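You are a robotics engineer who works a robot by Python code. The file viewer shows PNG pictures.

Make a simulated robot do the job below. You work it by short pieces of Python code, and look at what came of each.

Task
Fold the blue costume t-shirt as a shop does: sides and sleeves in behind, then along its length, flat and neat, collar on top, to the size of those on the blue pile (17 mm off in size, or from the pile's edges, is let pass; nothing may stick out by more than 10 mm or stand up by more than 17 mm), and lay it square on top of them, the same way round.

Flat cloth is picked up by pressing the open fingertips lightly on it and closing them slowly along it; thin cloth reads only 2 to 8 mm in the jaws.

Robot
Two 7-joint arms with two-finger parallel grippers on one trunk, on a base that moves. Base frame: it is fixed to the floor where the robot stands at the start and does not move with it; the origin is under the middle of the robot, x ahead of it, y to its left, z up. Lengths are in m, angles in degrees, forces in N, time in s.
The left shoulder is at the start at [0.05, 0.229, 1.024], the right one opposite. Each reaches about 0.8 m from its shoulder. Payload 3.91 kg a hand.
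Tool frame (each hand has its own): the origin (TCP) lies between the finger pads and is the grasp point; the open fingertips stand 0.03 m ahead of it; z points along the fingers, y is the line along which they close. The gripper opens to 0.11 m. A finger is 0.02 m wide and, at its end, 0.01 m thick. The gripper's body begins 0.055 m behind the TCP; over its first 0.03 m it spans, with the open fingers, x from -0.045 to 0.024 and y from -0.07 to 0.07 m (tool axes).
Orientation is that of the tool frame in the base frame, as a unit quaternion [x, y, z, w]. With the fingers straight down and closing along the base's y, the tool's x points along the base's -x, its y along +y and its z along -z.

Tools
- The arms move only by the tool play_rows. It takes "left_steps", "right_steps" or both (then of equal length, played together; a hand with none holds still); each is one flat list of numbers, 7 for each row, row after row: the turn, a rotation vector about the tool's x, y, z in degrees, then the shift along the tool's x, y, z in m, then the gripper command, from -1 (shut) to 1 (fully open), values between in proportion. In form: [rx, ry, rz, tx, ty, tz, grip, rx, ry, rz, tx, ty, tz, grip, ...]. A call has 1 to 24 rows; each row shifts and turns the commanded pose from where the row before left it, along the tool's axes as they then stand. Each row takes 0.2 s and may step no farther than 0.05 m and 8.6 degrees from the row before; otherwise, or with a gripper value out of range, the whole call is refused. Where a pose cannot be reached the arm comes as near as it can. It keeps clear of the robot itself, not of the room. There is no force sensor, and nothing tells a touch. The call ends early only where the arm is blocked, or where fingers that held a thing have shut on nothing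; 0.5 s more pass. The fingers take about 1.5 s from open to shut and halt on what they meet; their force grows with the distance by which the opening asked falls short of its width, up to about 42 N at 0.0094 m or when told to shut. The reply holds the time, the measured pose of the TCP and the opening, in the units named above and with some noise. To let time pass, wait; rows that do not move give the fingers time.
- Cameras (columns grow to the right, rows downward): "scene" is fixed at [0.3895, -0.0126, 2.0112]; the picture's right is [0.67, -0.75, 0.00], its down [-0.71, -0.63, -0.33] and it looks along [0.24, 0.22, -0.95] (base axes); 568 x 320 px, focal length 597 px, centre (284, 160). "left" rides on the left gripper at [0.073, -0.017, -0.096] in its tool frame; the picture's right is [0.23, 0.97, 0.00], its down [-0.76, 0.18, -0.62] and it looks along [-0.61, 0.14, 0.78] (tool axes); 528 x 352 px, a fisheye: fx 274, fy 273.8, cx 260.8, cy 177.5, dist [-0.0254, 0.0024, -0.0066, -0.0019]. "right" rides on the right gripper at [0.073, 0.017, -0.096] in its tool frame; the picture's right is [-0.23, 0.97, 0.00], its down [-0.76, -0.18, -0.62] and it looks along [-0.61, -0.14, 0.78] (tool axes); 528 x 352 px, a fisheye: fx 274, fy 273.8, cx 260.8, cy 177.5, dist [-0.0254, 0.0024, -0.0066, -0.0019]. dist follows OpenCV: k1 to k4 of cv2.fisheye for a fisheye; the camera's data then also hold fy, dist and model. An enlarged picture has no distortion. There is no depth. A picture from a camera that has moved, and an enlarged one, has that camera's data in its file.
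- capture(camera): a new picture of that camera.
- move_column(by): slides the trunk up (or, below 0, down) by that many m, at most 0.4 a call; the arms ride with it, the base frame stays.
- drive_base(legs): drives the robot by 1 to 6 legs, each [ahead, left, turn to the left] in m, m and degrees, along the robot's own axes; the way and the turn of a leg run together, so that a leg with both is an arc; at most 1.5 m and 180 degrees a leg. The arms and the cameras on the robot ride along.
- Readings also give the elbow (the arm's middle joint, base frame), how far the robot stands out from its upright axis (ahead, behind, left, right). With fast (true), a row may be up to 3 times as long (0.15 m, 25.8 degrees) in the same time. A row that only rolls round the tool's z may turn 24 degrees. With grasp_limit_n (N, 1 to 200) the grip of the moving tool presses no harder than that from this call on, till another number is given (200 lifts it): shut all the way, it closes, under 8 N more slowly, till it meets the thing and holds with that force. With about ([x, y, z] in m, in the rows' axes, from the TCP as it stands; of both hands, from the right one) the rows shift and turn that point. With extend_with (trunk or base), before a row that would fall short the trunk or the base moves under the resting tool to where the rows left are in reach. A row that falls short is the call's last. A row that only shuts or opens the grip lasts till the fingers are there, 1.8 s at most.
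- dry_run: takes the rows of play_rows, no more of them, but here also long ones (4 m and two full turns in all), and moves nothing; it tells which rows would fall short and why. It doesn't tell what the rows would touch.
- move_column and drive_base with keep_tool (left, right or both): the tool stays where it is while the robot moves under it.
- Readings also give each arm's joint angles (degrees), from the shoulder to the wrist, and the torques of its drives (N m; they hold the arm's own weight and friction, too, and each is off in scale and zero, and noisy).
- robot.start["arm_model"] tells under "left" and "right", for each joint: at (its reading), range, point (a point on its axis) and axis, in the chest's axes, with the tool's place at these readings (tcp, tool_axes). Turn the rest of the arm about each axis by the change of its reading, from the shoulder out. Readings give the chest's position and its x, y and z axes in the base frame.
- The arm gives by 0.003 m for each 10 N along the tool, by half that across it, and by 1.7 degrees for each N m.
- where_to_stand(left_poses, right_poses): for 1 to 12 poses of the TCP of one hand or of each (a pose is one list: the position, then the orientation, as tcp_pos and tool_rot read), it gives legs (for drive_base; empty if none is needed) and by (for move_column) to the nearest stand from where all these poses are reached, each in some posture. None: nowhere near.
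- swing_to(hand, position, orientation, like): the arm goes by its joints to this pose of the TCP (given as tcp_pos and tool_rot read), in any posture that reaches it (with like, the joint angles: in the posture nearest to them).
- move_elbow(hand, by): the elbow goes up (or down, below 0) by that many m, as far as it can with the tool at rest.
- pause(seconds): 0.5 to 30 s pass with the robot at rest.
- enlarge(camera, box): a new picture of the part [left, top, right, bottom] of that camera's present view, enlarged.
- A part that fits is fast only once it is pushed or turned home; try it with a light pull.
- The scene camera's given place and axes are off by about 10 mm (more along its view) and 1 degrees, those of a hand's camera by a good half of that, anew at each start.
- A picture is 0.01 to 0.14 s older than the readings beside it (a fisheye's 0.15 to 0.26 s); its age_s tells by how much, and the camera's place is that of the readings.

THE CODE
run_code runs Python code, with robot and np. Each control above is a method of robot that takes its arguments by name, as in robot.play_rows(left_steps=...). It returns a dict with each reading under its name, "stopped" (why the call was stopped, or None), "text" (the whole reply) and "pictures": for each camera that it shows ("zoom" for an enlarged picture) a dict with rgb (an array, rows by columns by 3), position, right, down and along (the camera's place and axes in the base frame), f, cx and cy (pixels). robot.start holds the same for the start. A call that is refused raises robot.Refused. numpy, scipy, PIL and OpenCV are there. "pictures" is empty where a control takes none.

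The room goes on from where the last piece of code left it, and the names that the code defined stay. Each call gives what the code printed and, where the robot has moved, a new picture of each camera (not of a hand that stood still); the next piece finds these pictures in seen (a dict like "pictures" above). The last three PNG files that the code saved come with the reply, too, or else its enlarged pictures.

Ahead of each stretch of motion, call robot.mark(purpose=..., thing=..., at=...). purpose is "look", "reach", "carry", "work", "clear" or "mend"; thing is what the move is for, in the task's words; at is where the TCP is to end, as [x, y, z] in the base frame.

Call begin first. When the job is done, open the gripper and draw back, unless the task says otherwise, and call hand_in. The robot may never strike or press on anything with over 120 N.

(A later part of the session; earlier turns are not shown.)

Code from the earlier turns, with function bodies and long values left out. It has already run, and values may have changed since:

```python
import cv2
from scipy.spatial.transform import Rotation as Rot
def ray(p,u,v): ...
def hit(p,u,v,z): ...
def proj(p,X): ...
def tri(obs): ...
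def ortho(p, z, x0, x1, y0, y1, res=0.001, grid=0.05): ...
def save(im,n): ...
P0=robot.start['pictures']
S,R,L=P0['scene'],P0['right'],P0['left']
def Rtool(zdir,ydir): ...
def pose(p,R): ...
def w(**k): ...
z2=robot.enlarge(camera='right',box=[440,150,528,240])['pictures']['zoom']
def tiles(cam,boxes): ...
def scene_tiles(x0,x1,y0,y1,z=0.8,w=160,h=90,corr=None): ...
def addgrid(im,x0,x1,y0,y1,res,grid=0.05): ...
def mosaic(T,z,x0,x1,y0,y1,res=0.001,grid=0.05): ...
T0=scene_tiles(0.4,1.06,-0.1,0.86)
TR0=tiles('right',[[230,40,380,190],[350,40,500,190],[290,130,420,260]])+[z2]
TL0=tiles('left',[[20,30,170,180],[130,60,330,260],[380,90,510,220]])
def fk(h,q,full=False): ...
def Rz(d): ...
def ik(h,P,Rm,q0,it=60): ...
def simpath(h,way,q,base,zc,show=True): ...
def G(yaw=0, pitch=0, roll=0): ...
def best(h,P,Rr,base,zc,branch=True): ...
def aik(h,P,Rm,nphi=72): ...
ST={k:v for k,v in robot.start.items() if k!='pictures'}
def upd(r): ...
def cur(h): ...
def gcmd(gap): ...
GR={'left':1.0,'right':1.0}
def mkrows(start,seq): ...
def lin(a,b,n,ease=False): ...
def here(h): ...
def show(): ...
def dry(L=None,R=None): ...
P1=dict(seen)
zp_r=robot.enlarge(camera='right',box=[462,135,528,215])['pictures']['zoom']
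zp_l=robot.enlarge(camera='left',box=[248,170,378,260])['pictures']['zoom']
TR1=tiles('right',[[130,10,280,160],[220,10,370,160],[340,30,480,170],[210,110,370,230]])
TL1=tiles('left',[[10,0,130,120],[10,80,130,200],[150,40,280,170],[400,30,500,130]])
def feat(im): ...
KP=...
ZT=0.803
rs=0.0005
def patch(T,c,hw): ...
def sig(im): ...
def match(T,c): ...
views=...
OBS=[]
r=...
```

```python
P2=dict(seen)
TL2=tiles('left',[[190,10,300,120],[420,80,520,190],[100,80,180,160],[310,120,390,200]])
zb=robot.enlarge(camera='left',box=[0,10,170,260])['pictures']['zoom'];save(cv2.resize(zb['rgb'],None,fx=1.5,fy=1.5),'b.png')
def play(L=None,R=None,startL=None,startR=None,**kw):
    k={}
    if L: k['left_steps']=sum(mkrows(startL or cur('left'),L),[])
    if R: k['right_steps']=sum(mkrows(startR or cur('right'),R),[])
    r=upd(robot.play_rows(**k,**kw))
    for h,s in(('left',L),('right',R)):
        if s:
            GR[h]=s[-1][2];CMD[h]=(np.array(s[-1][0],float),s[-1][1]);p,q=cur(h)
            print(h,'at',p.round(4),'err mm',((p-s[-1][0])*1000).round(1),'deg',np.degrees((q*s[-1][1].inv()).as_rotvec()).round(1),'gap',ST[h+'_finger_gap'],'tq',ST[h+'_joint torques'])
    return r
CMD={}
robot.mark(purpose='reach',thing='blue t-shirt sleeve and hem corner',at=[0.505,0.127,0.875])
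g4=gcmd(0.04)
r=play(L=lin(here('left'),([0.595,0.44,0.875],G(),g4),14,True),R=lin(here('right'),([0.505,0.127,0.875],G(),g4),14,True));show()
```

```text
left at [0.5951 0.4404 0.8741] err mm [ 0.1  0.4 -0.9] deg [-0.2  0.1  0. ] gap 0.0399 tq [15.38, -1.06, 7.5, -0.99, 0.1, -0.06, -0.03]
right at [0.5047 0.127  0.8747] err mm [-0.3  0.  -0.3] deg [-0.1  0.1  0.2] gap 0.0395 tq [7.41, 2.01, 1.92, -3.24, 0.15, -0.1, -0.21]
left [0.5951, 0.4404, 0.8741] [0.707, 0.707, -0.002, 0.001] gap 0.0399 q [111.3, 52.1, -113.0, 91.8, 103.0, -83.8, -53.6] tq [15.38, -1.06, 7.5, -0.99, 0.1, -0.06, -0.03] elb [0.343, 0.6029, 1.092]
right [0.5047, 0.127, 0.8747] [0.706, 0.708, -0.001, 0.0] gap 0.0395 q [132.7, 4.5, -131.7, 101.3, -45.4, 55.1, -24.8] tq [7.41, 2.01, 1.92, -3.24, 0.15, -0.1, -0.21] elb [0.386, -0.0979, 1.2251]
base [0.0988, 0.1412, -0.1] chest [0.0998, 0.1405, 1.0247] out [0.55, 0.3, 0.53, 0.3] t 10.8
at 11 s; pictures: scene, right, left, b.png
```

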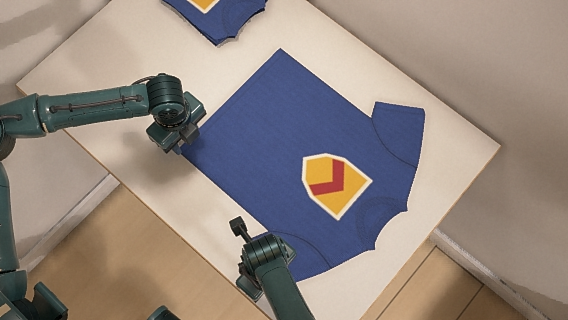

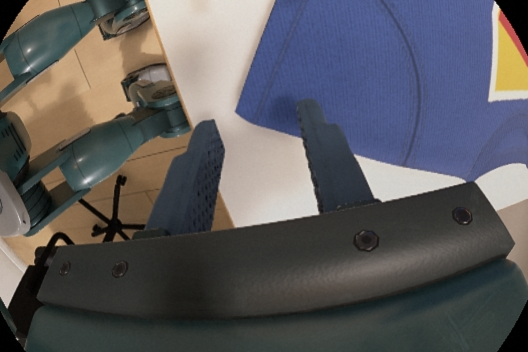

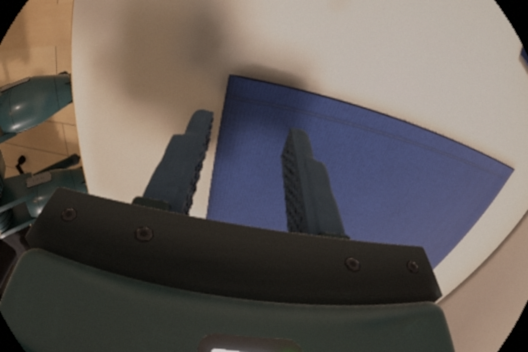

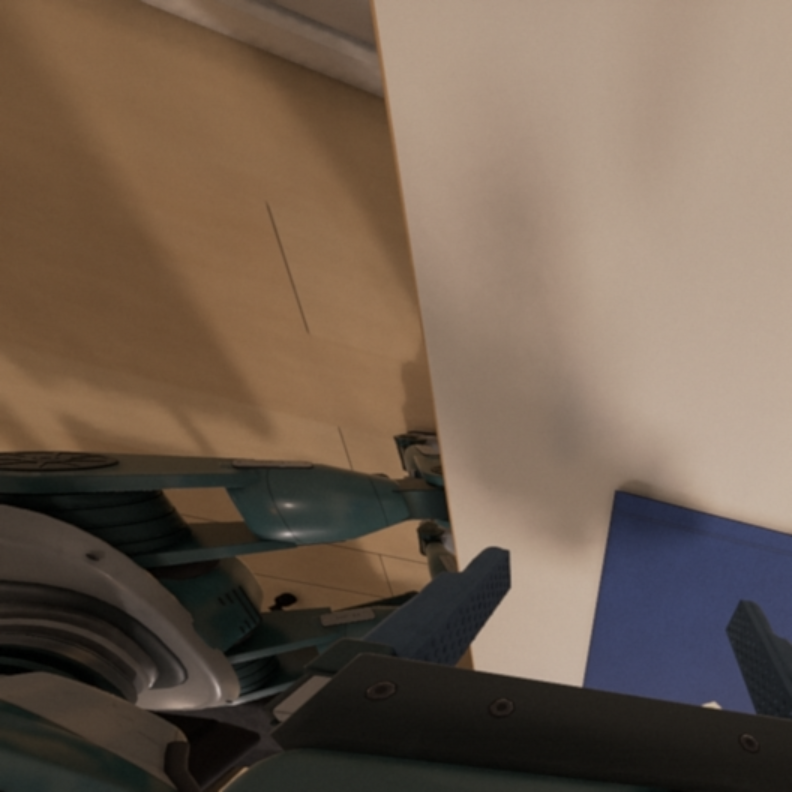

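```python
P3=dict(seen)
TR3=tiles('right',[[180,60,340,220],[440,40,528,200]])
TL3=tiles('left',[[170,50,330,210],[450,120,528,220]])
zb=robot.enlarge(camera='right',box=[0,0,250,250])['pictures']['zoom'];save(cv2.resize(zb['rgb'],None,fx=1.8,fy=1.8),'c.png')
save(cv2.resize(TR3[0]['rgb'],None,fx=2,fy=2),'a.png');save(cv2.resize(TL3[0]['rgb'],None,fx=2,fy=2),'b.png')
for n,(h,T,p) in {'L2':('left',TL2,P2['left']),'R3':('right',TR3,P3['right']),'L3':('left',TL3,P3['left'])}.items():
    for k,c in enumerate(KP):
        m=match(T,c)
        if m and m[1]<0.012:
            print(n,k,np.round((m[0]-c)*1000,1),round(float(m[1]),4)); OBS.append((h,p,k,np.r_[m[0],ZT]))
```

```text
L2 3 [8. 8.] 0.001
L2 4 [-4.5  6.5] 0.0009
R3 0 [16.  16.5] 0.0009
R3 1 [17.5 18. ] 0.0001
R3 2 [17.5 18. ] 0.0001
R3 8 [19.5 14.5] 0.0062
R3 9 [20. 14.] 0.0021
R3 10 [20. 14.] 0.0034
L3 3 [7.5 8. ] 0.0011
L3 4 [-12.   8.] 0.0015
at 11 s; pictures: c.png, a.png, b.png
```

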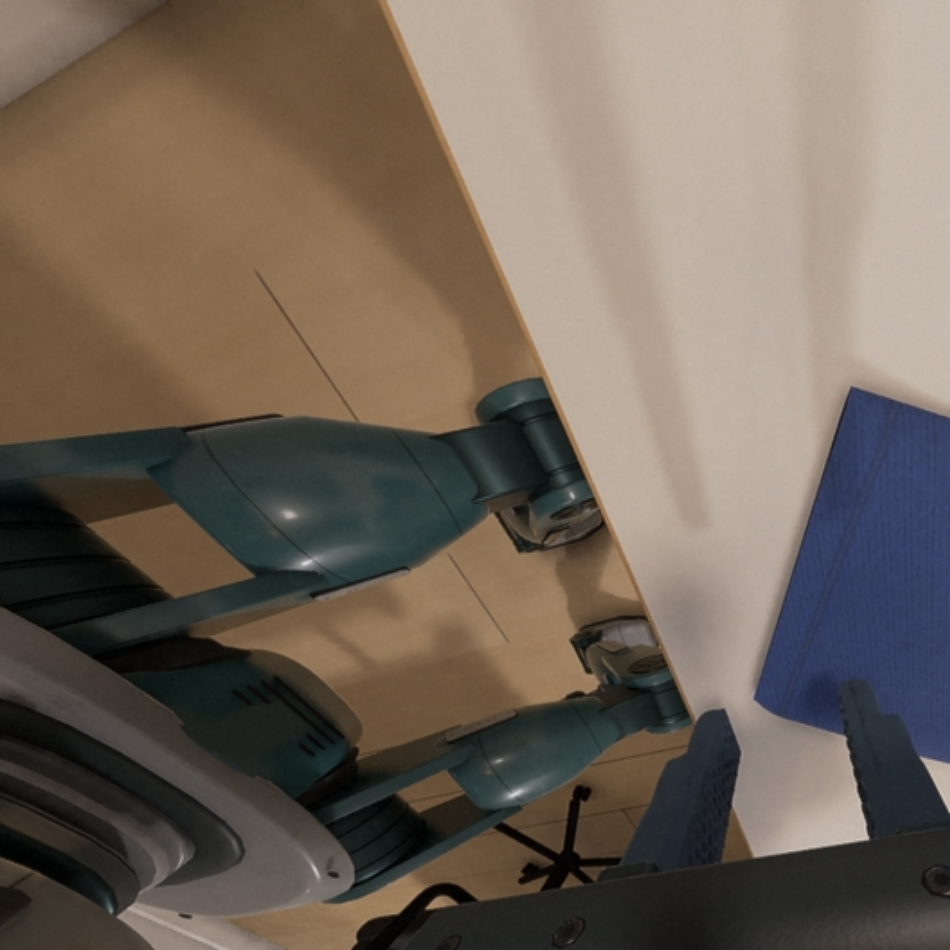

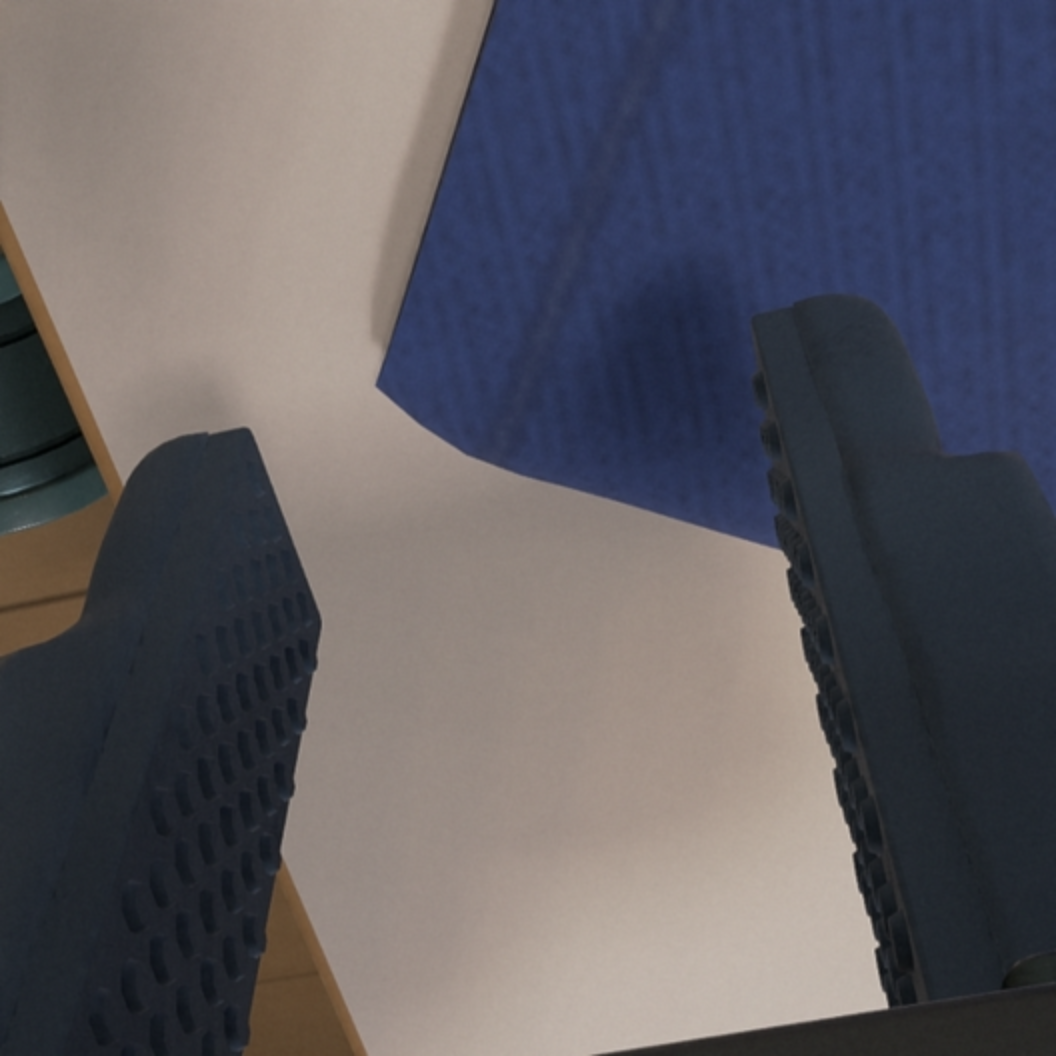

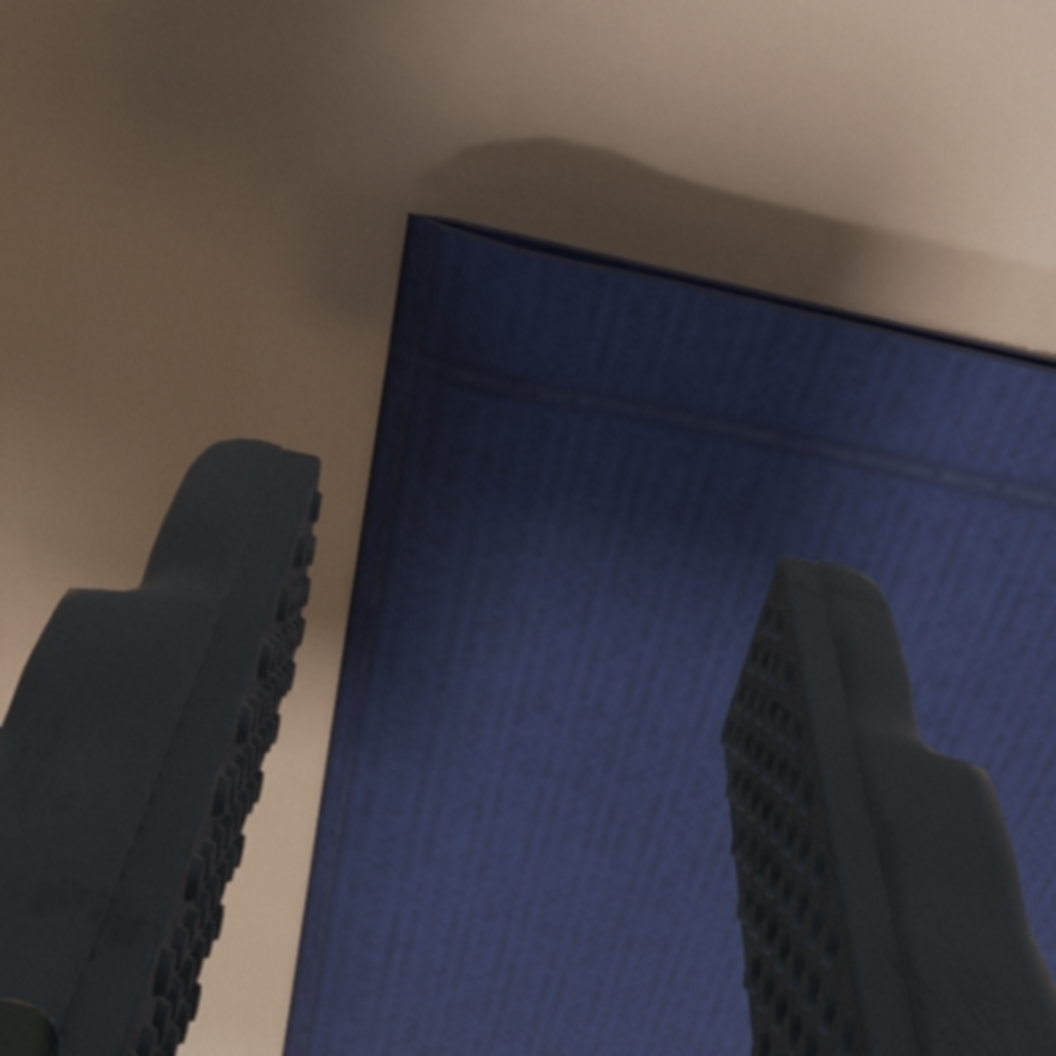

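```python
from scipy.optimize import least_squares
def Cm(p): return np.stack([p['right'],p['down'],p['along']],1)
def adj(p,c):
    C=Cm(p);q=dict(p);q['position']=p['position']+C@c[:3];C2=C@Rot.from_rotvec(c[3:6]).as_matrix()
    q['right'],q['down'],q['along']=C2[:,0],C2[:,1],C2[:,2];return q
def toolpose(h,p):
    # tool pose from the told camera pose
    return TP[id(p)]
T3={h:cur(h) for h in('left','right')}
T00={h:(np.array(robot.start[h+'_tcp_pos']),Rot.from_quat(robot.start[h+'_tool_rot'])) for h in('left','right')}
FO=[('right',TR3[0],T3,-1,1,0.0395,(124,214)),('right',TR3[0],T3,-1,-1,0.0395,(160.5,310)),('right',TR3[0],T3,1,1,0.0395,(376,158)),
('left',TL3[0],T3,-1,1,0.0399,(160,229)),('left',TL3[0],T3,1,1,0.0399,(390.5,280)),('left',TL3[0],T3,1,-1,0.0399,(361,367.5)),
('right',R,T00,-1,1,0.11,(152.8,135.6)),('right',R,T00,-1,-1,0.11,(166,160.8)),('right',R,T00,1,1,0.11,(367.2,89.6)),('right',R,T00,1,-1,0.11,(366.4,124.8)),
('left',L,T00,-1,1,0.11,(150.8,102.4)),('left',L,T00,-1,-1,0.11,(150.4,132.8)),('left',L,T00,1,1,0.11,(349.6,142.4)),('left',L,T00,1,-1,0.11,(337.2,168))]
vid={}
for h,p,k,X in OBS: vid.setdefault(id(p),len(vid))
nk=len(KP)
def unpack(x): return {'scene':x[0:6],'left':x[6:12],'right':x[12:18]},x[18],x[19],x[20],x[21:21+2*nk].reshape(-1,2),x[21+2*nk:].reshape(-1,6)
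def ang(p,X):
    d=Cm(p).T@(X-p['position']);return d/np.linalg.norm(d)
def resid(x):
    c,z,w,po,K,V=unpack(x);r=[c['scene'][:3]/[0.01,0.01,0.02],c['scene'][3:]/0.017]
    for h in('left','right'): r+=[c[h][:3]/0.005,c[h][3:]/0.009]
    r+=[[(w-0.009)/0.002,po/0.001],(V[:,:3]/0.002).ravel(),(V[:,3:]/0.003).ravel()]
    Sx=adj(S,c['scene'])
    for k in range(nk): r.append((ang(Sx,np.r_[K[k],z])-ang(S,np.r_[KP[k],ZT]))/0.0005)
    for h,p,k,X in OBS:
        r.append((ang(adj(adj(p,c[h]),V[vid[id(p)]]),np.r_[K[k],z])-ang(p,X))/max(0.0015,0.0005/np.linalg.norm(X-p['position'])))
    for h,p,Tt,sy,sx,gap,uv in FO:
        X=Tt[h][0]+Tt[h][1].apply([sx*w,sy*(gap/2+po),0.03])
        r.append((ang(adj(p,c[h]),X)-Cm(p).T@ray(p,*uv))/0.004)
    return np.concatenate([np.ravel(a) for a in r])
x0=np.r_[np.zeros(18),0.803,0.009,0,KP.ravel(),np.zeros(6*len(vid))]
sol=least_squares(resid,x0,x_scale=0.01,loss='soft_l1');CAL,ZC,w_,po_,K_,V_=unpack(sol.x)
for h in CAL: print(h,(CAL[h][:3]*1000).round(1),np.degrees(CAL[h][3:]).round(2))
print('z',ZC,'w',w_,po_,'cost',sol.cost,'sd z',np.sqrt(np.linalg.inv(sol.jac.T@sol.jac)[18,18]));print(K_.round(4));print((V_[:,:3]*1000).round(1))
for h,p in(('right',P3['right']),('left',P3['left'])):
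    q=adj(adj(p,CAL[h]),V_[vid[id(p)]]); print(h,'view offset world',(Cm(p)@V_[vid[id(p)]][:3]*1000).round(1))
```

```text
scene [ 3.4 -9.6 16.9] [0.14 0.02 0.11]
left [ 7.1  3.2 -2.3] [ 0.04 -0.27 -0.06]
right [ 1.4  5.6 11.1] [ 0.11  0.03 -0.21]
z 0.799182424324476 w 0.009431772082828622 0.0006781411044607384 cost 24.270512908076995 sd z 0.001993430219503849
[[0.4866 0.1203]
 [0.5425 0.2105]
 [0.578  0.1959]
 [0.5777 0.4581]
 [0.9105 0.4582]
 [0.913  0.195 ]
 [0.9498 0.2109]
 [1.0053 0.1213]
 [0.6921 0.0069]
 [0.7998 0.0067]
 [0.6893 0.1004]
 [0.8038 0.1005]
 [0.7463 0.2452]]
[[-0.1 -1.   0.6]
 [-0.4  0.6 -0.9]
 [-0.7 -1.   1.1]
 [ 0.   0.1 -0.6]
 [ 0.5  0.9 -0.7]
 [-1.3 -2.   1.2]
 [ 1.1  1.  -1.8]]
right view offset world [-1.1  1.1 -2.2]
left view offset world [1.  0.6 2. ]
at 11 s; pictures: none, as the robot has not moved
```

```python
def go(L=None,R=None,n=6,ease=True,**kw):
    a={}
    for h,s,k in(('left',L,'L'),('right',R,'R')):
        if s is not None:
            st=CMD.get(h) or cur(h)
            a[k]=lin((st[0],st[1],GR[h]),s,n,ease);a['start'+k]=st
    return play(**a,**kw)
robot.mark(purpose='reach',thing='blue t-shirt sleeve and hem corner',at=[0.52,0.12,0.828])
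pL=np.array([0.602,0.442]);pR=np.array([0.52,0.12])
go((np.r_[pL,0.830],G(),g4),(np.r_[pR,0.834],G(),g4),5)
go((np.r_[pL,0.826],G(),g4),(np.r_[pR,0.830],G(),g4),2)
def look(box={'left':[170,50,330,210],'right':[180,60,340,220]},s=1.4):
    ims=[robot.enlarge(camera=h,box=box[h])['pictures']['zoom']['rgb'] for h in box]
    im=np.hstack(ims);im=(255*(im/255.)**0.75).astype(np.uint8);save(cv2.resize(im,None,fx=s,fy=s),'look.png')
look()
```

```text
left at [0.602  0.4422 0.8304] err mm [0.  0.2 0.4] deg [-0.2  0.   0. ] gap 0.0399 tq [13.77, -1.04, 6.61, -0.78, -0.03, 0.03, 0.04]
right at [0.5195 0.1205 0.8345] err mm [-0.5  0.5  0.5] deg [-0.2  0.   0.2] gap 0.0395 tq [8.23, 1.76, 1.72, -1.7, 0.16, -0.1, -0.2]
left at [0.602 0.442 0.83 ] err mm [0. 0. 4.] deg [-0.2 -0.2  0. ] gap 0.0399 tq [10.6, -1.22, 5.1, -0.47, 0.1, 0.44, 0.03]
right at [0.5194 0.1206 0.8338] err mm [-0.6  0.6  3.8] deg [ 0.  -0.2  0.3] gap 0.0395 tq [5.6, 0.87, 0.82, -1.44, 0.13, -0.13, -0.13]
at 13 s; pictures: scene, right, left, look.png
```

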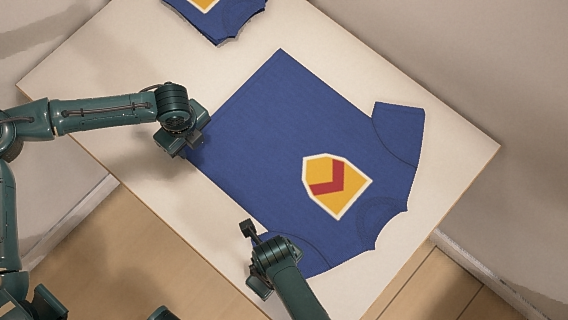

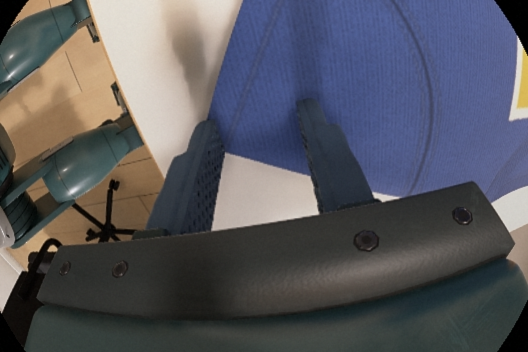

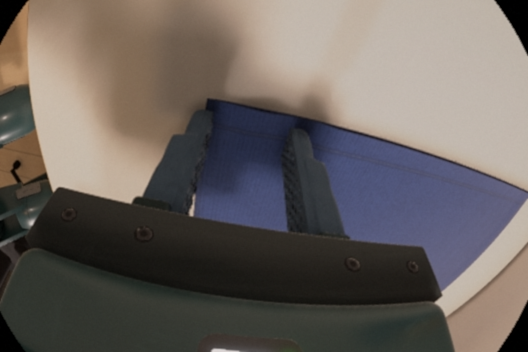

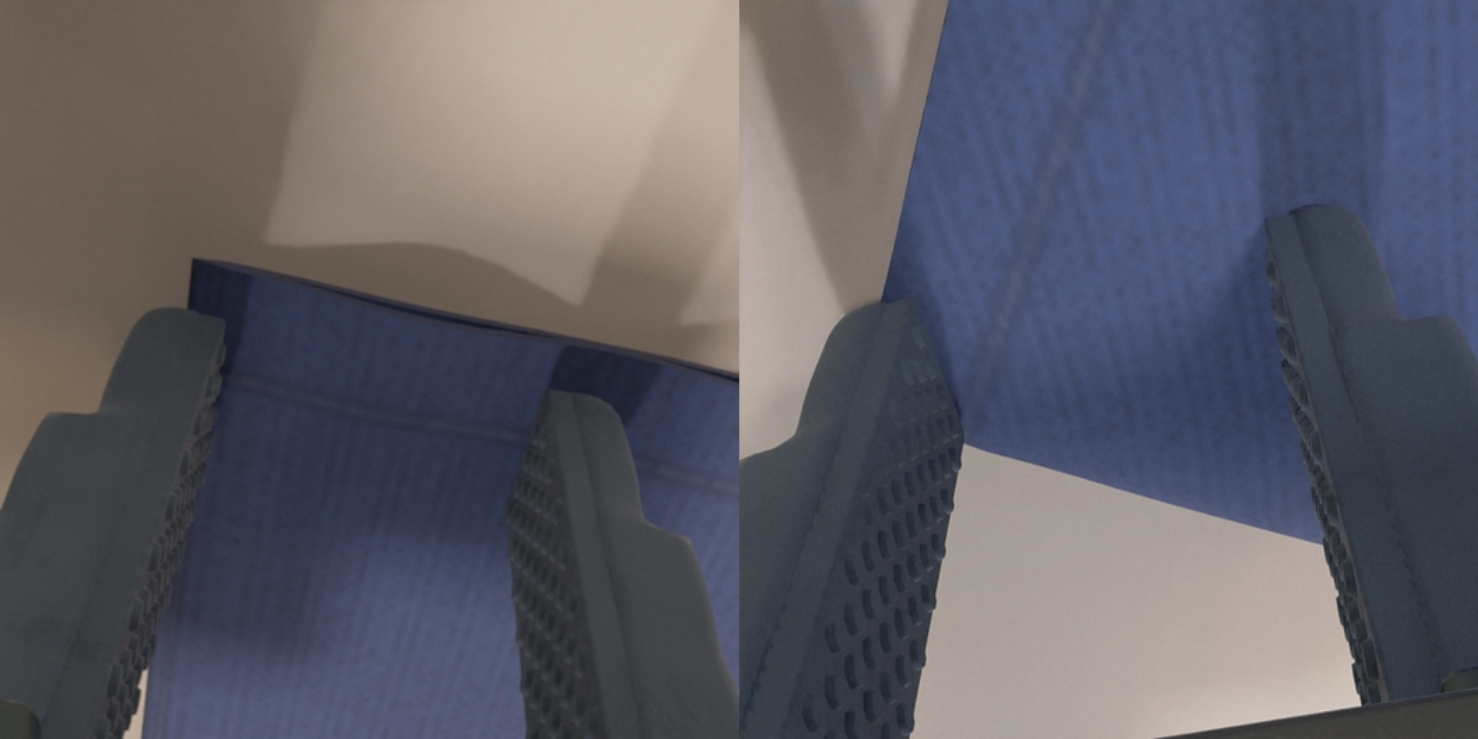

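```python
def pinch(hands,g0,dz=0.001,shift={}):
    a={}
    for h in hands:
        p,r=CMD[h];k='L' if h=='left' else 'R';sh=np.r_[shift.get(h,[0,0]),dz]
        n=int((g0-0.013)/0.0038)
        s=lin((p,r,gcmd(g0)),(p+sh*(g0-0.013)/g0,r,gcmd(0.013)),n)+[(p+sh,r,-1.0)]*3
        a[k]=s;a['start'+k]=CMD[h]
    return play(**a)
robot.mark(purpose='reach',thing='blue t-shirt sleeve and hem corner',at=[0.52,0.12,0.833])
pinch(['left','right'],0.04);look()
```

```text
left at [0.6025 0.4418 0.8303] err mm [ 0.5 -0.2  3.3] deg [-0.2 -0.4  0. ] gap 0.0049 tq [11.33, -0.77, 4.43, -0.48, 0.11, -0.13, -0.01]
right at [0.5194 0.1207 0.834 ] err mm [-0.6  0.7  3. ] deg [ 0.6 -0.1  0.2] gap 0.0046 tq [6.29, 1.15, 1.81, -1.42, 0.21, 0.05, -0.19]
at 31 s; pictures: scene, right, left, look.png
```

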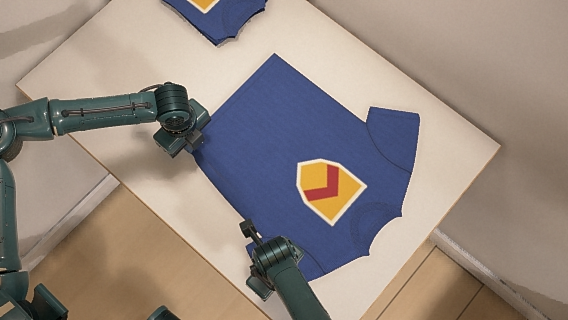

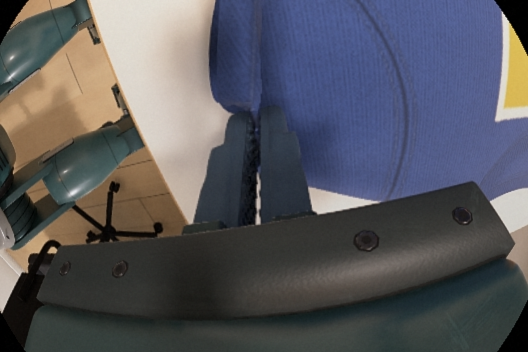

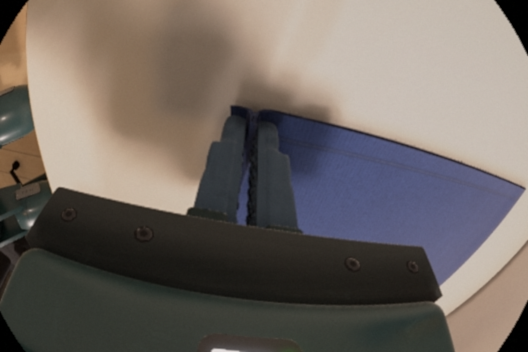

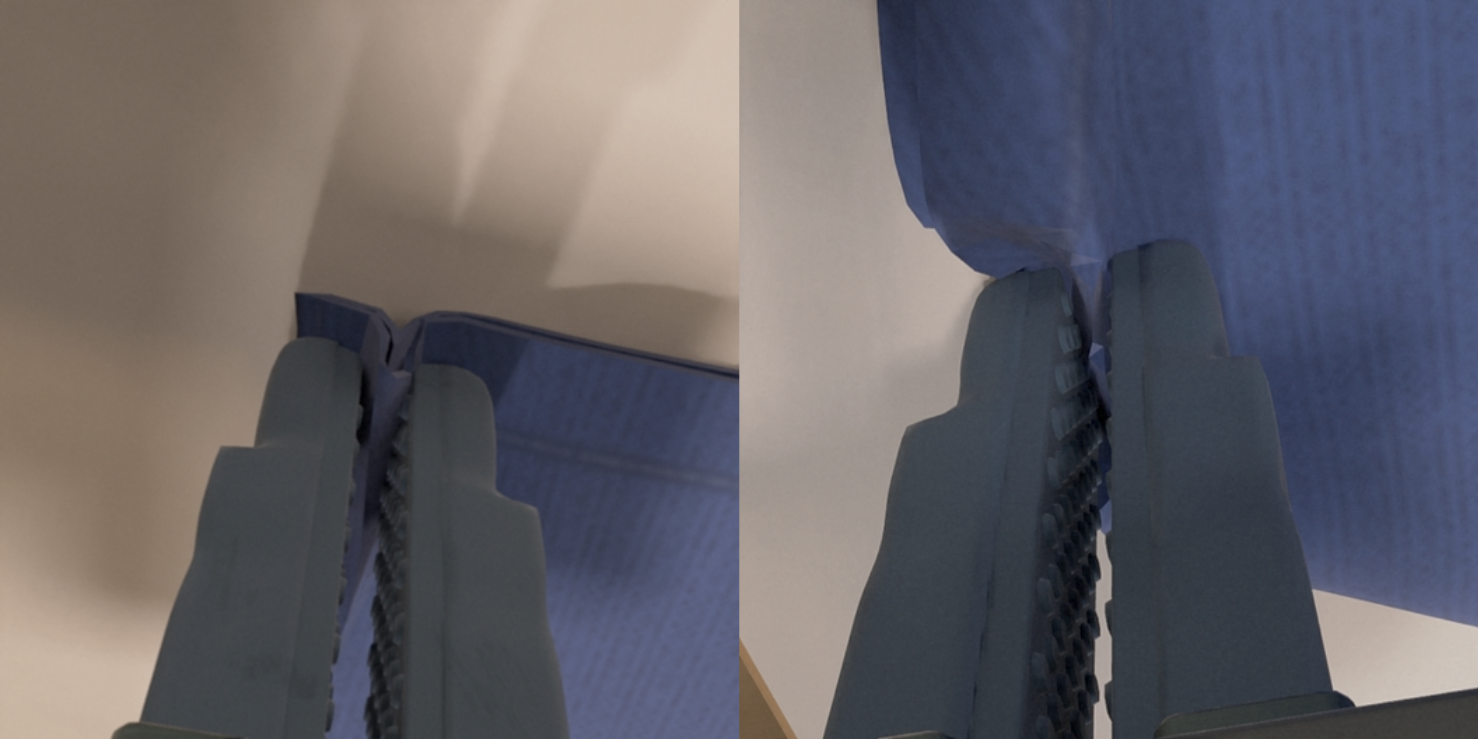

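```python
a=robot.enlarge(camera='left',box=[0,60,130,260])['pictures']['zoom']
a2=cv2.resize(P2['left']['rgb'][0:260,0:180],None,fx=4,fy=4,interpolation=cv2.INTER_CUBIC)
b2=cv2.resize(P3['right']['rgb'][0:260,0:220],None,fx=4,fy=4,interpolation=cv2.INTER_CUBIC)
im=np.hstack([a2,b2]);im=(255*(im/255.)**0.6).astype(np.uint8);save(im,'legs.png')
```

```text
at 31 s; pictures: legs.png
```

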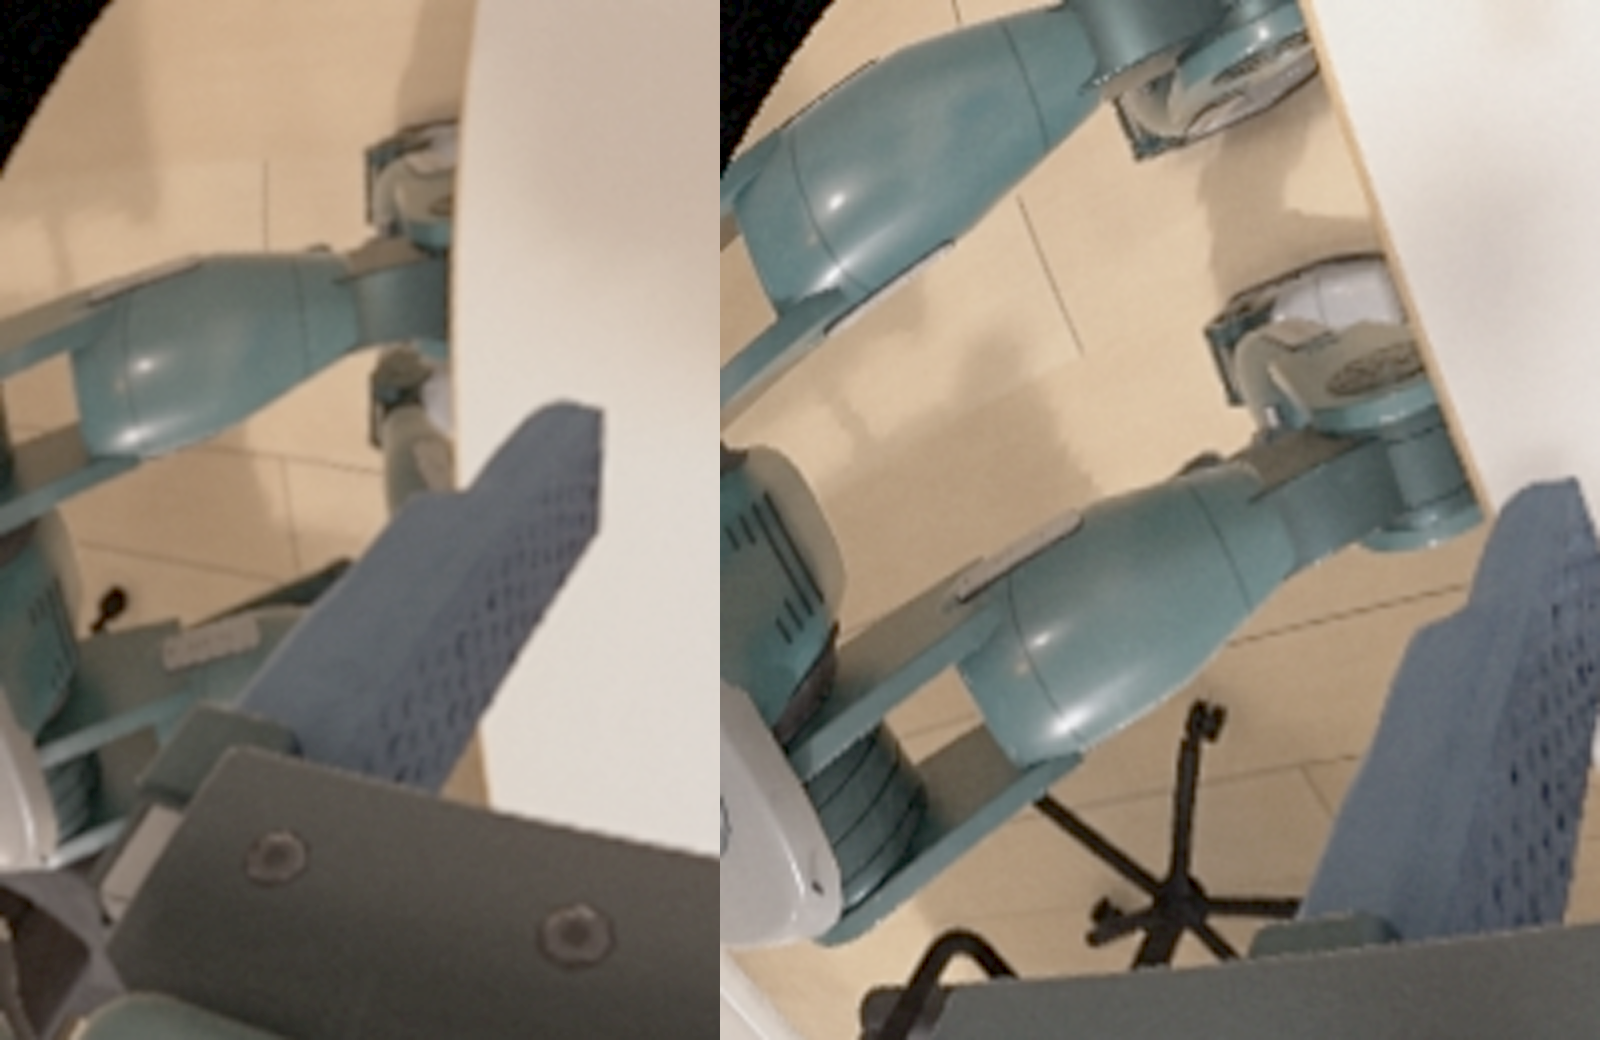

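```python
def C_(p,h): return adj(p,CAL[h])
l2=C_(P2['left'],'left');r3=C_(P3['right'],'right')
for n,a,b in [('R inner label',(210,645),(295,555)),('L outer label',(150,278),(105,92)),('ring screw',(45,858),(98,887)),('L knee',(360,300),(365,45)),('heel',(366,152),(398,100)),('castor',(115,603),(485,718)),('pelvis vents',(50,620),(60,560)),('L fork inner',(140,460),(110,325))]:
    X,e=tri([(l2,a[0]/4,a[1]/4),(r3,b[0]/4,b[1]/4)]);print(n,(X-[0.099,0.141,0]).round(3),e)
for uv in [(462,905),(485,718),(385,920),(320,800),(580,907)]: print('chair',hit(r3,uv[0]/4,uv[1]/4,0.08).round(2))
save(ortho(r3,0.08,-0.8,1.0,-1.6,0.6,0.002,0.2),'floor.png')
```

```text
R inner label [-0.008 -0.087  0.556] [array([ 0.6, -0.2]), array([-0.7,  0.5])]
L outer label [0.002 0.187 0.564] [array([ 1.1, -0.3]), array([-1.3,  0.8])]
ring screw [-0.06  -0.131  0.745] [array([ 0.2, -0.1]), array([-0.2,  0.3])]
L knee [0.099 0.139 0.465] [array([-0.,  0.]), array([ 0., -0.])]
heel [-0.15   0.145  0.068] [array([ 1.5, -0.1]), array([-1.6,  0.6])]
castor [ 0.014 -0.111  0.593] [array([25. , 26.3]), array([-45.1, -23.3])]
pelvis vents [-0.071 -0.009  0.651] [array([ 0.8, -0.5]), array([-1.,  1.])]
L fork inner [-0.014  0.074  0.589] [array([-1.4,  0.7]), array([ 1.6, -1.4])]
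chair [-0.51 -0.66  0.08]
chair [-0.27 -0.37  0.08]
chair [-0.68 -0.68  0.08]
chair [-0.62 -0.44  0.08]
chair [-0.31 -0.69  0.08]
at 31 s; pictures: floor.png
```

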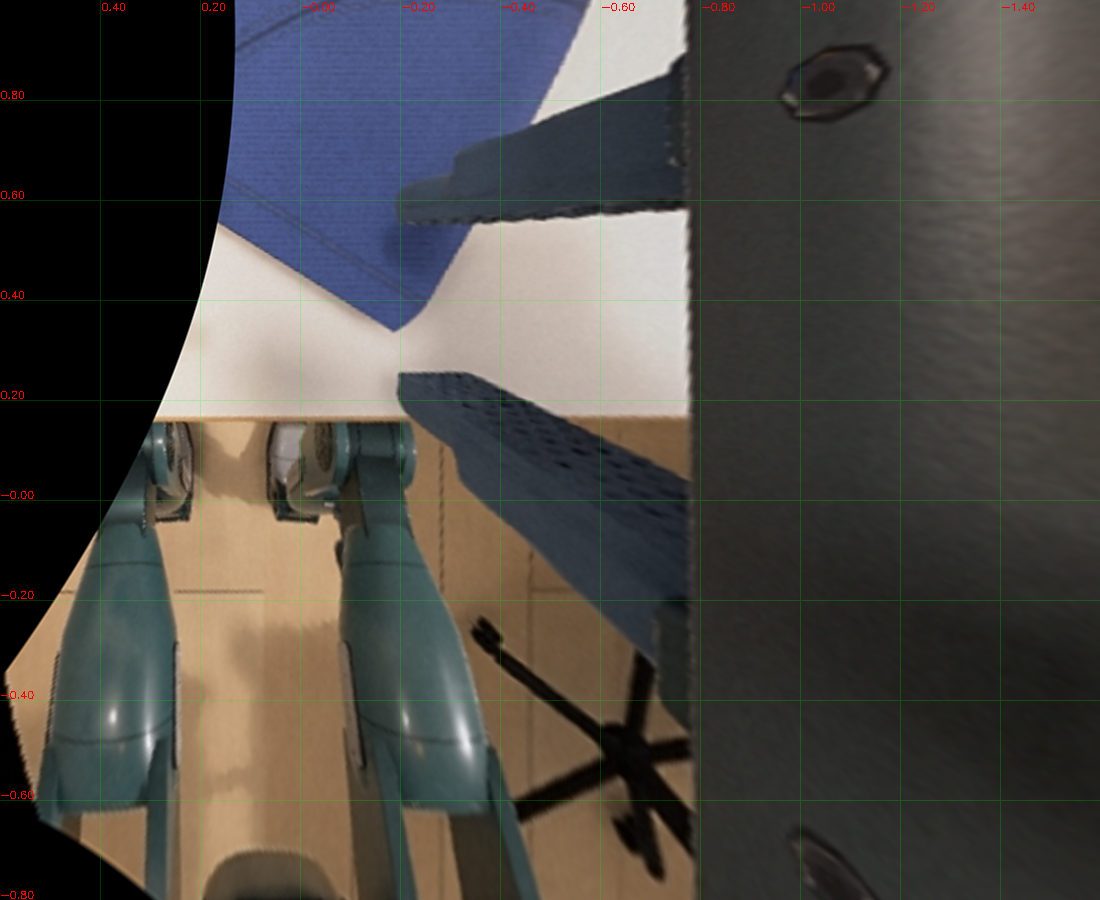

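```python
n=18;Ls=[];Rs=[]
for i in range(1,n+1):
    u=i/n;u=0.6*u+0.4*(0.5-0.5*np.cos(np.pi*u))
    a=np.radians(90*min(1,u/0.5));v=max(0,(u-0.1)/0.9)
    pl=np.array([0.602+0.03*np.sin(np.pi*v)-0.052*v,0.442-0.08*v*v,0.830+0.005*min(1,u*10)+0.215*v])
    pr=pl+[-0.082*np.cos(a),-0.322,0.004+0.082*np.sin(a)]
    Ls.append((pl,G(0,15*v),-1.0));Rs.append((pr,G(0,15*v),-1.0))
dry(Ls,Rs)
robot.mark(purpose='work',thing='blue t-shirt (lift to turn it over)',at=[0.55,0.04,1.136])
r=play(Ls,Rs,CMD['left'],CMD['right']);show()
```

```text
every row is in reach
left at [0.5496 0.3625 1.0497] err mm [-0.4  0.5 -0.3] deg [-0.2  0.   0.1] gap 0.0049 tq [12.22, -2.26, 6.9, -2.09, -0.03, 0.08, -0.09]
right at [0.5504 0.0404 1.1365] err mm [0.4 0.4 0.5] deg [0.  0.1 0.3] gap 0.0046 tq [5.99, -0.11, 1.62, -3.95, -0.12, -0.05, -0.31]
left [0.5496, 0.3625, 1.0497] [0.7, 0.702, 0.091, 0.093] gap 0.0049 q [131.7, 48.9, -104.1, 103.6, 108.4, -92.1, -36.9] tq [12.22, -2.26, 6.9, -2.09, -0.03, 0.08, -0.09] elb [0.3161, 0.5898, 1.1651]
right [0.5504, 0.0404, 1.1365] [0.699, 0.703, 0.092, 0.091] gap 0.0046 q [149.5, 21.4, -118.9, 84.8, -48.3, 86.4, -39.1] tq [5.99, -0.11, 1.62, -3.95, -0.12, -0.05, -0.31] elb [0.3069, -0.1848, 1.273]
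base [0.0988, 0.1412, -0.1] chest [0.0997, 0.1406, 1.024] out [0.49, 0.3, 0.52, 0.4] t 34.9
at 35 s; pictures: scene, right, left
```

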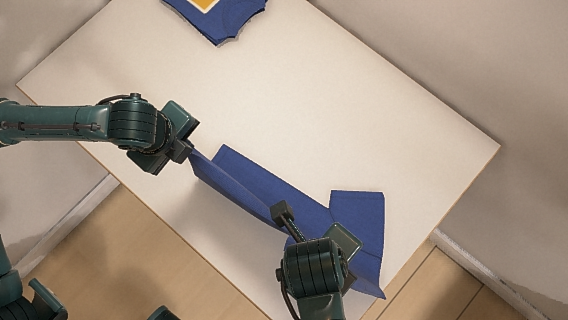

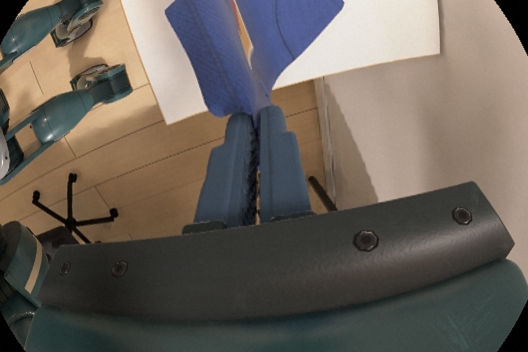

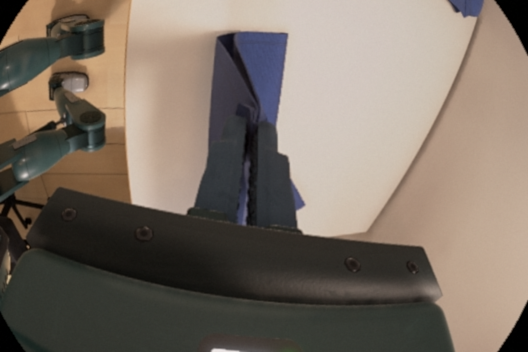

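```python
robot.mark(purpose='work',thing='blue t-shirt (lift to turn it over)',at=[0.55,0.04,1.336])
r=upd(robot.move_column(by=0.2));show();CMD={}
look({'left':[150,0,350,200],'right':[150,0,350,200]})
z=robot.enlarge(camera='scene',box=[140,120,460,300])['pictures']['zoom'];save(cv2.resize(z['rgb'],None,fx=2,fy=2),'s.png')
```

```text
left [0.5501, 0.3623, 1.2489] [0.7, 0.702, 0.09, 0.093] gap 0.0049 q [131.6, 48.9, -104.2, 103.7, 108.4, -91.9, -36.9] tq [13.01, -2.29, 6.91, -2.21, -0.04, 0.03, -0.08] elb [0.316, 0.5909, 1.3651]
right [0.5504, 0.0407, 1.3351] [0.699, 0.703, 0.092, 0.09] gap 0.0046 q [150.1, 21.1, -120.0, 85.0, -47.5, 85.8, -39.4] tq [6.49, -0.03, 2.6, -4.0, -0.04, -0.09, -0.22] elb [0.3058, -0.184, 1.4749]
base [0.0989, 0.1412, -0.1] chest [0.0996, 0.1407, 1.2241] out [0.49, 0.3, 0.52, 0.4] t 38.5
at 39 s; pictures: scene, right, left, look.png, s.png
```

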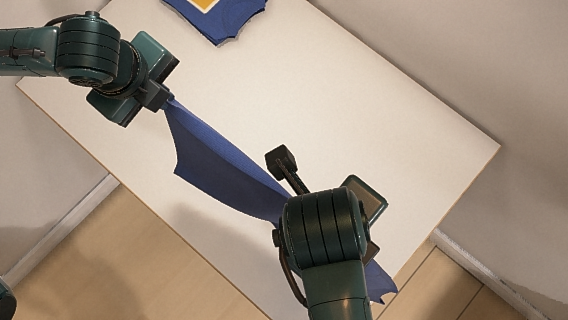

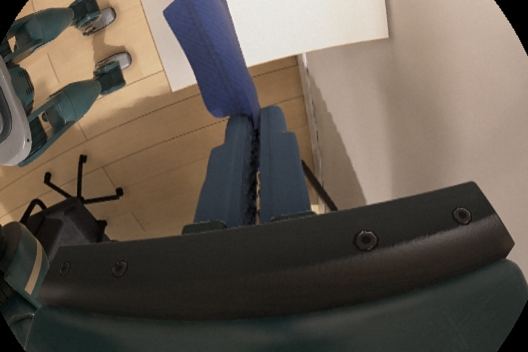

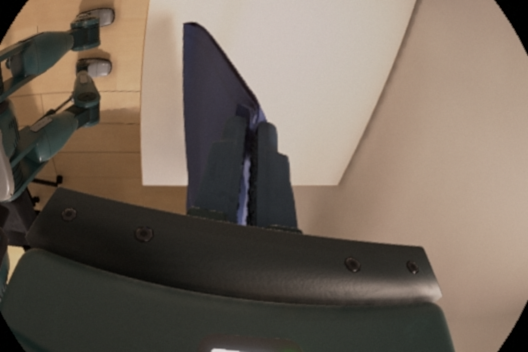

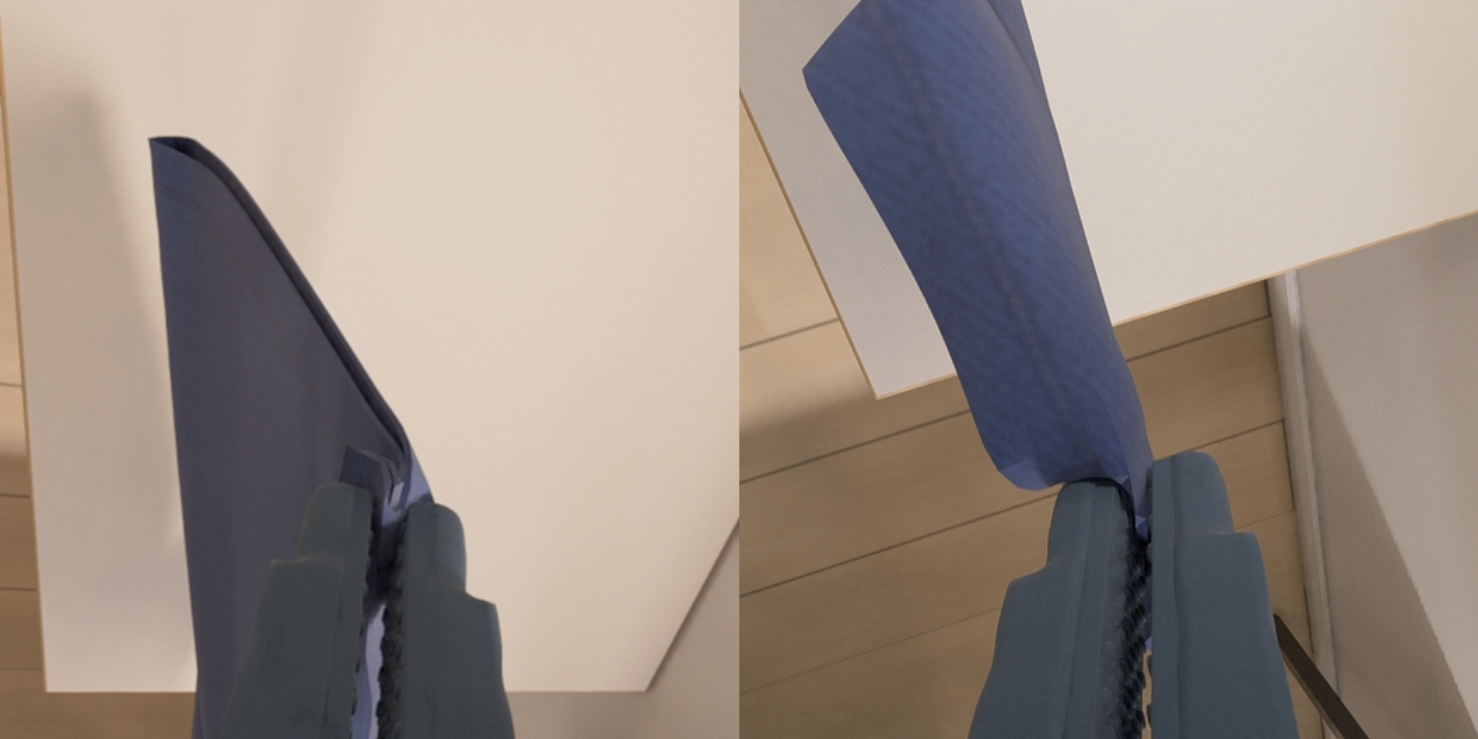

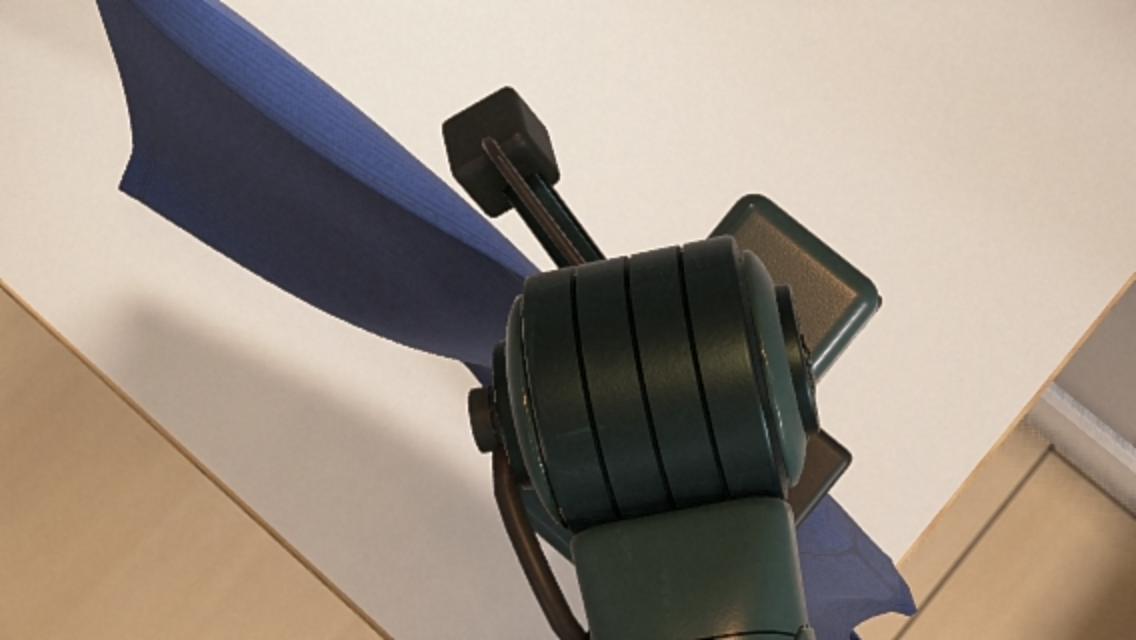

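```python
def base():
    c=ST['chest position'];ax=np.array(ST['chest axes']);return np.array([c[0],c[1],np.degrees(np.arctan2(ax[0][1],ax[0][0]))])
def arcleg(a,b):
    d=Rz(-a[2]).apply([b[0]-a[0],b[1]-a[1],0])[:2];t=np.radians(b[2]-a[2])
    if abs(t)>1e-3: d=np.linalg.solve(np.array([[np.sin(t),-(1-np.cos(t))],[1-np.cos(t),np.sin(t)]])/t,d)
    return [float(d[0]),float(d[1]),float(b[2]-a[2])]
robot.mark(purpose='carry',thing='blue t-shirt (turn it over)',at=[0.713,0.14,1.335])
lg=arcleg(base(),(0.22,-0.14,38));print(lg)
r=upd(robot.drive_base(legs=[lg]));print(base())
if np.hypot(*(base()[:2]-[0.22,-0.14]))<0.03 and not r['stopped']:
    r=upd(robot.drive_base(legs=[arcleg(base(),(0.5,-0.27,75))]));print(base())
show()
```

```text
[0.02285467955011823, -0.31026010208361865, 37.99427042206779]
[ 0.2225     -0.1449     38.36898286]
[ 0.5089     -0.2787     73.91214806]
left [0.4206, 0.2156, 1.2493] [0.137, 0.982, 0.129, 0.021] gap 0.0046 q [131.6, 48.9, -104.2, 103.6, 108.3, -91.9, -37.1] tq [12.55, -2.09, 6.67, -2.02, -0.08, 0.14, -0.02] elb [0.1372, 0.0542, 1.365]
right [0.7301, 0.1262, 1.3354] [0.136, 0.982, 0.128, 0.017] gap 0.0042 q [150.1, 21.1, -119.9, 85.0, -47.5, 85.8, -39.4] tq [6.23, 0.72, 1.79, -3.71, -0.22, -0.19, -0.23] elb [0.878, -0.171, 1.4749]
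base [0.5101, -0.2783, 74.1] chest [0.5089, -0.2787, 1.2244] out [0.49, 0.3, 0.52, 0.4] t 46.3
at 46 s; pictures: scene, right, left
```

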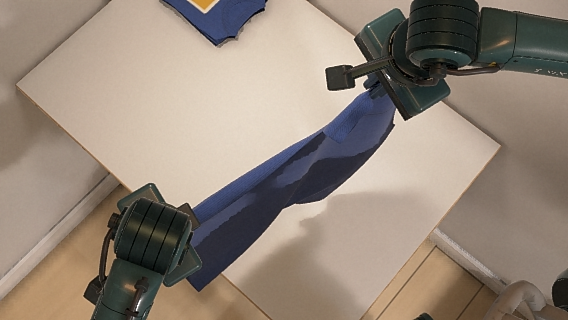

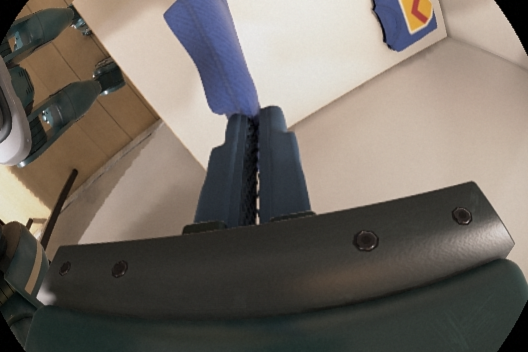

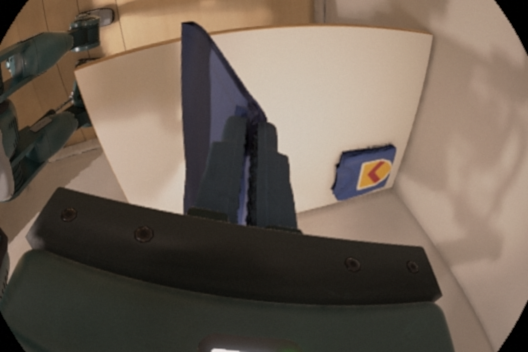

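```python
pl_=robot.enlarge(camera='left',box=[322,130,408,216])['pictures']['zoom']
pr_=robot.enlarge(camera='right',box=[362,0,452,70])['pictures']['zoom']
PT={'l':C_(pl_,'left'),'r':C_(pr_,'right'),'s':[C_(t,'scene') for t in T0],'r1':C_(zp_r,'right'),'l1':C_(zp_l,'left'),'r0':C_(z2,'right')}
def pm(z):
    ims=[mosaic(PT[k] if k=='s' else [PT[k]],z,0.77,1.06,0.52,0.86,0.0007) for k in('l','r','s','r1','l1','r0')]
    return np.vstack([np.hstack(ims[:3]),np.hstack(ims[3:])])
save(pm(0.83),'p1.png');save(pm(0.80),'p0.png');save(cv2.resize(pl_['rgb'],None,fx=2,fy=2),'a.png')
```

```text
at 47 s; pictures: p1.png, p0.png, a.png
```

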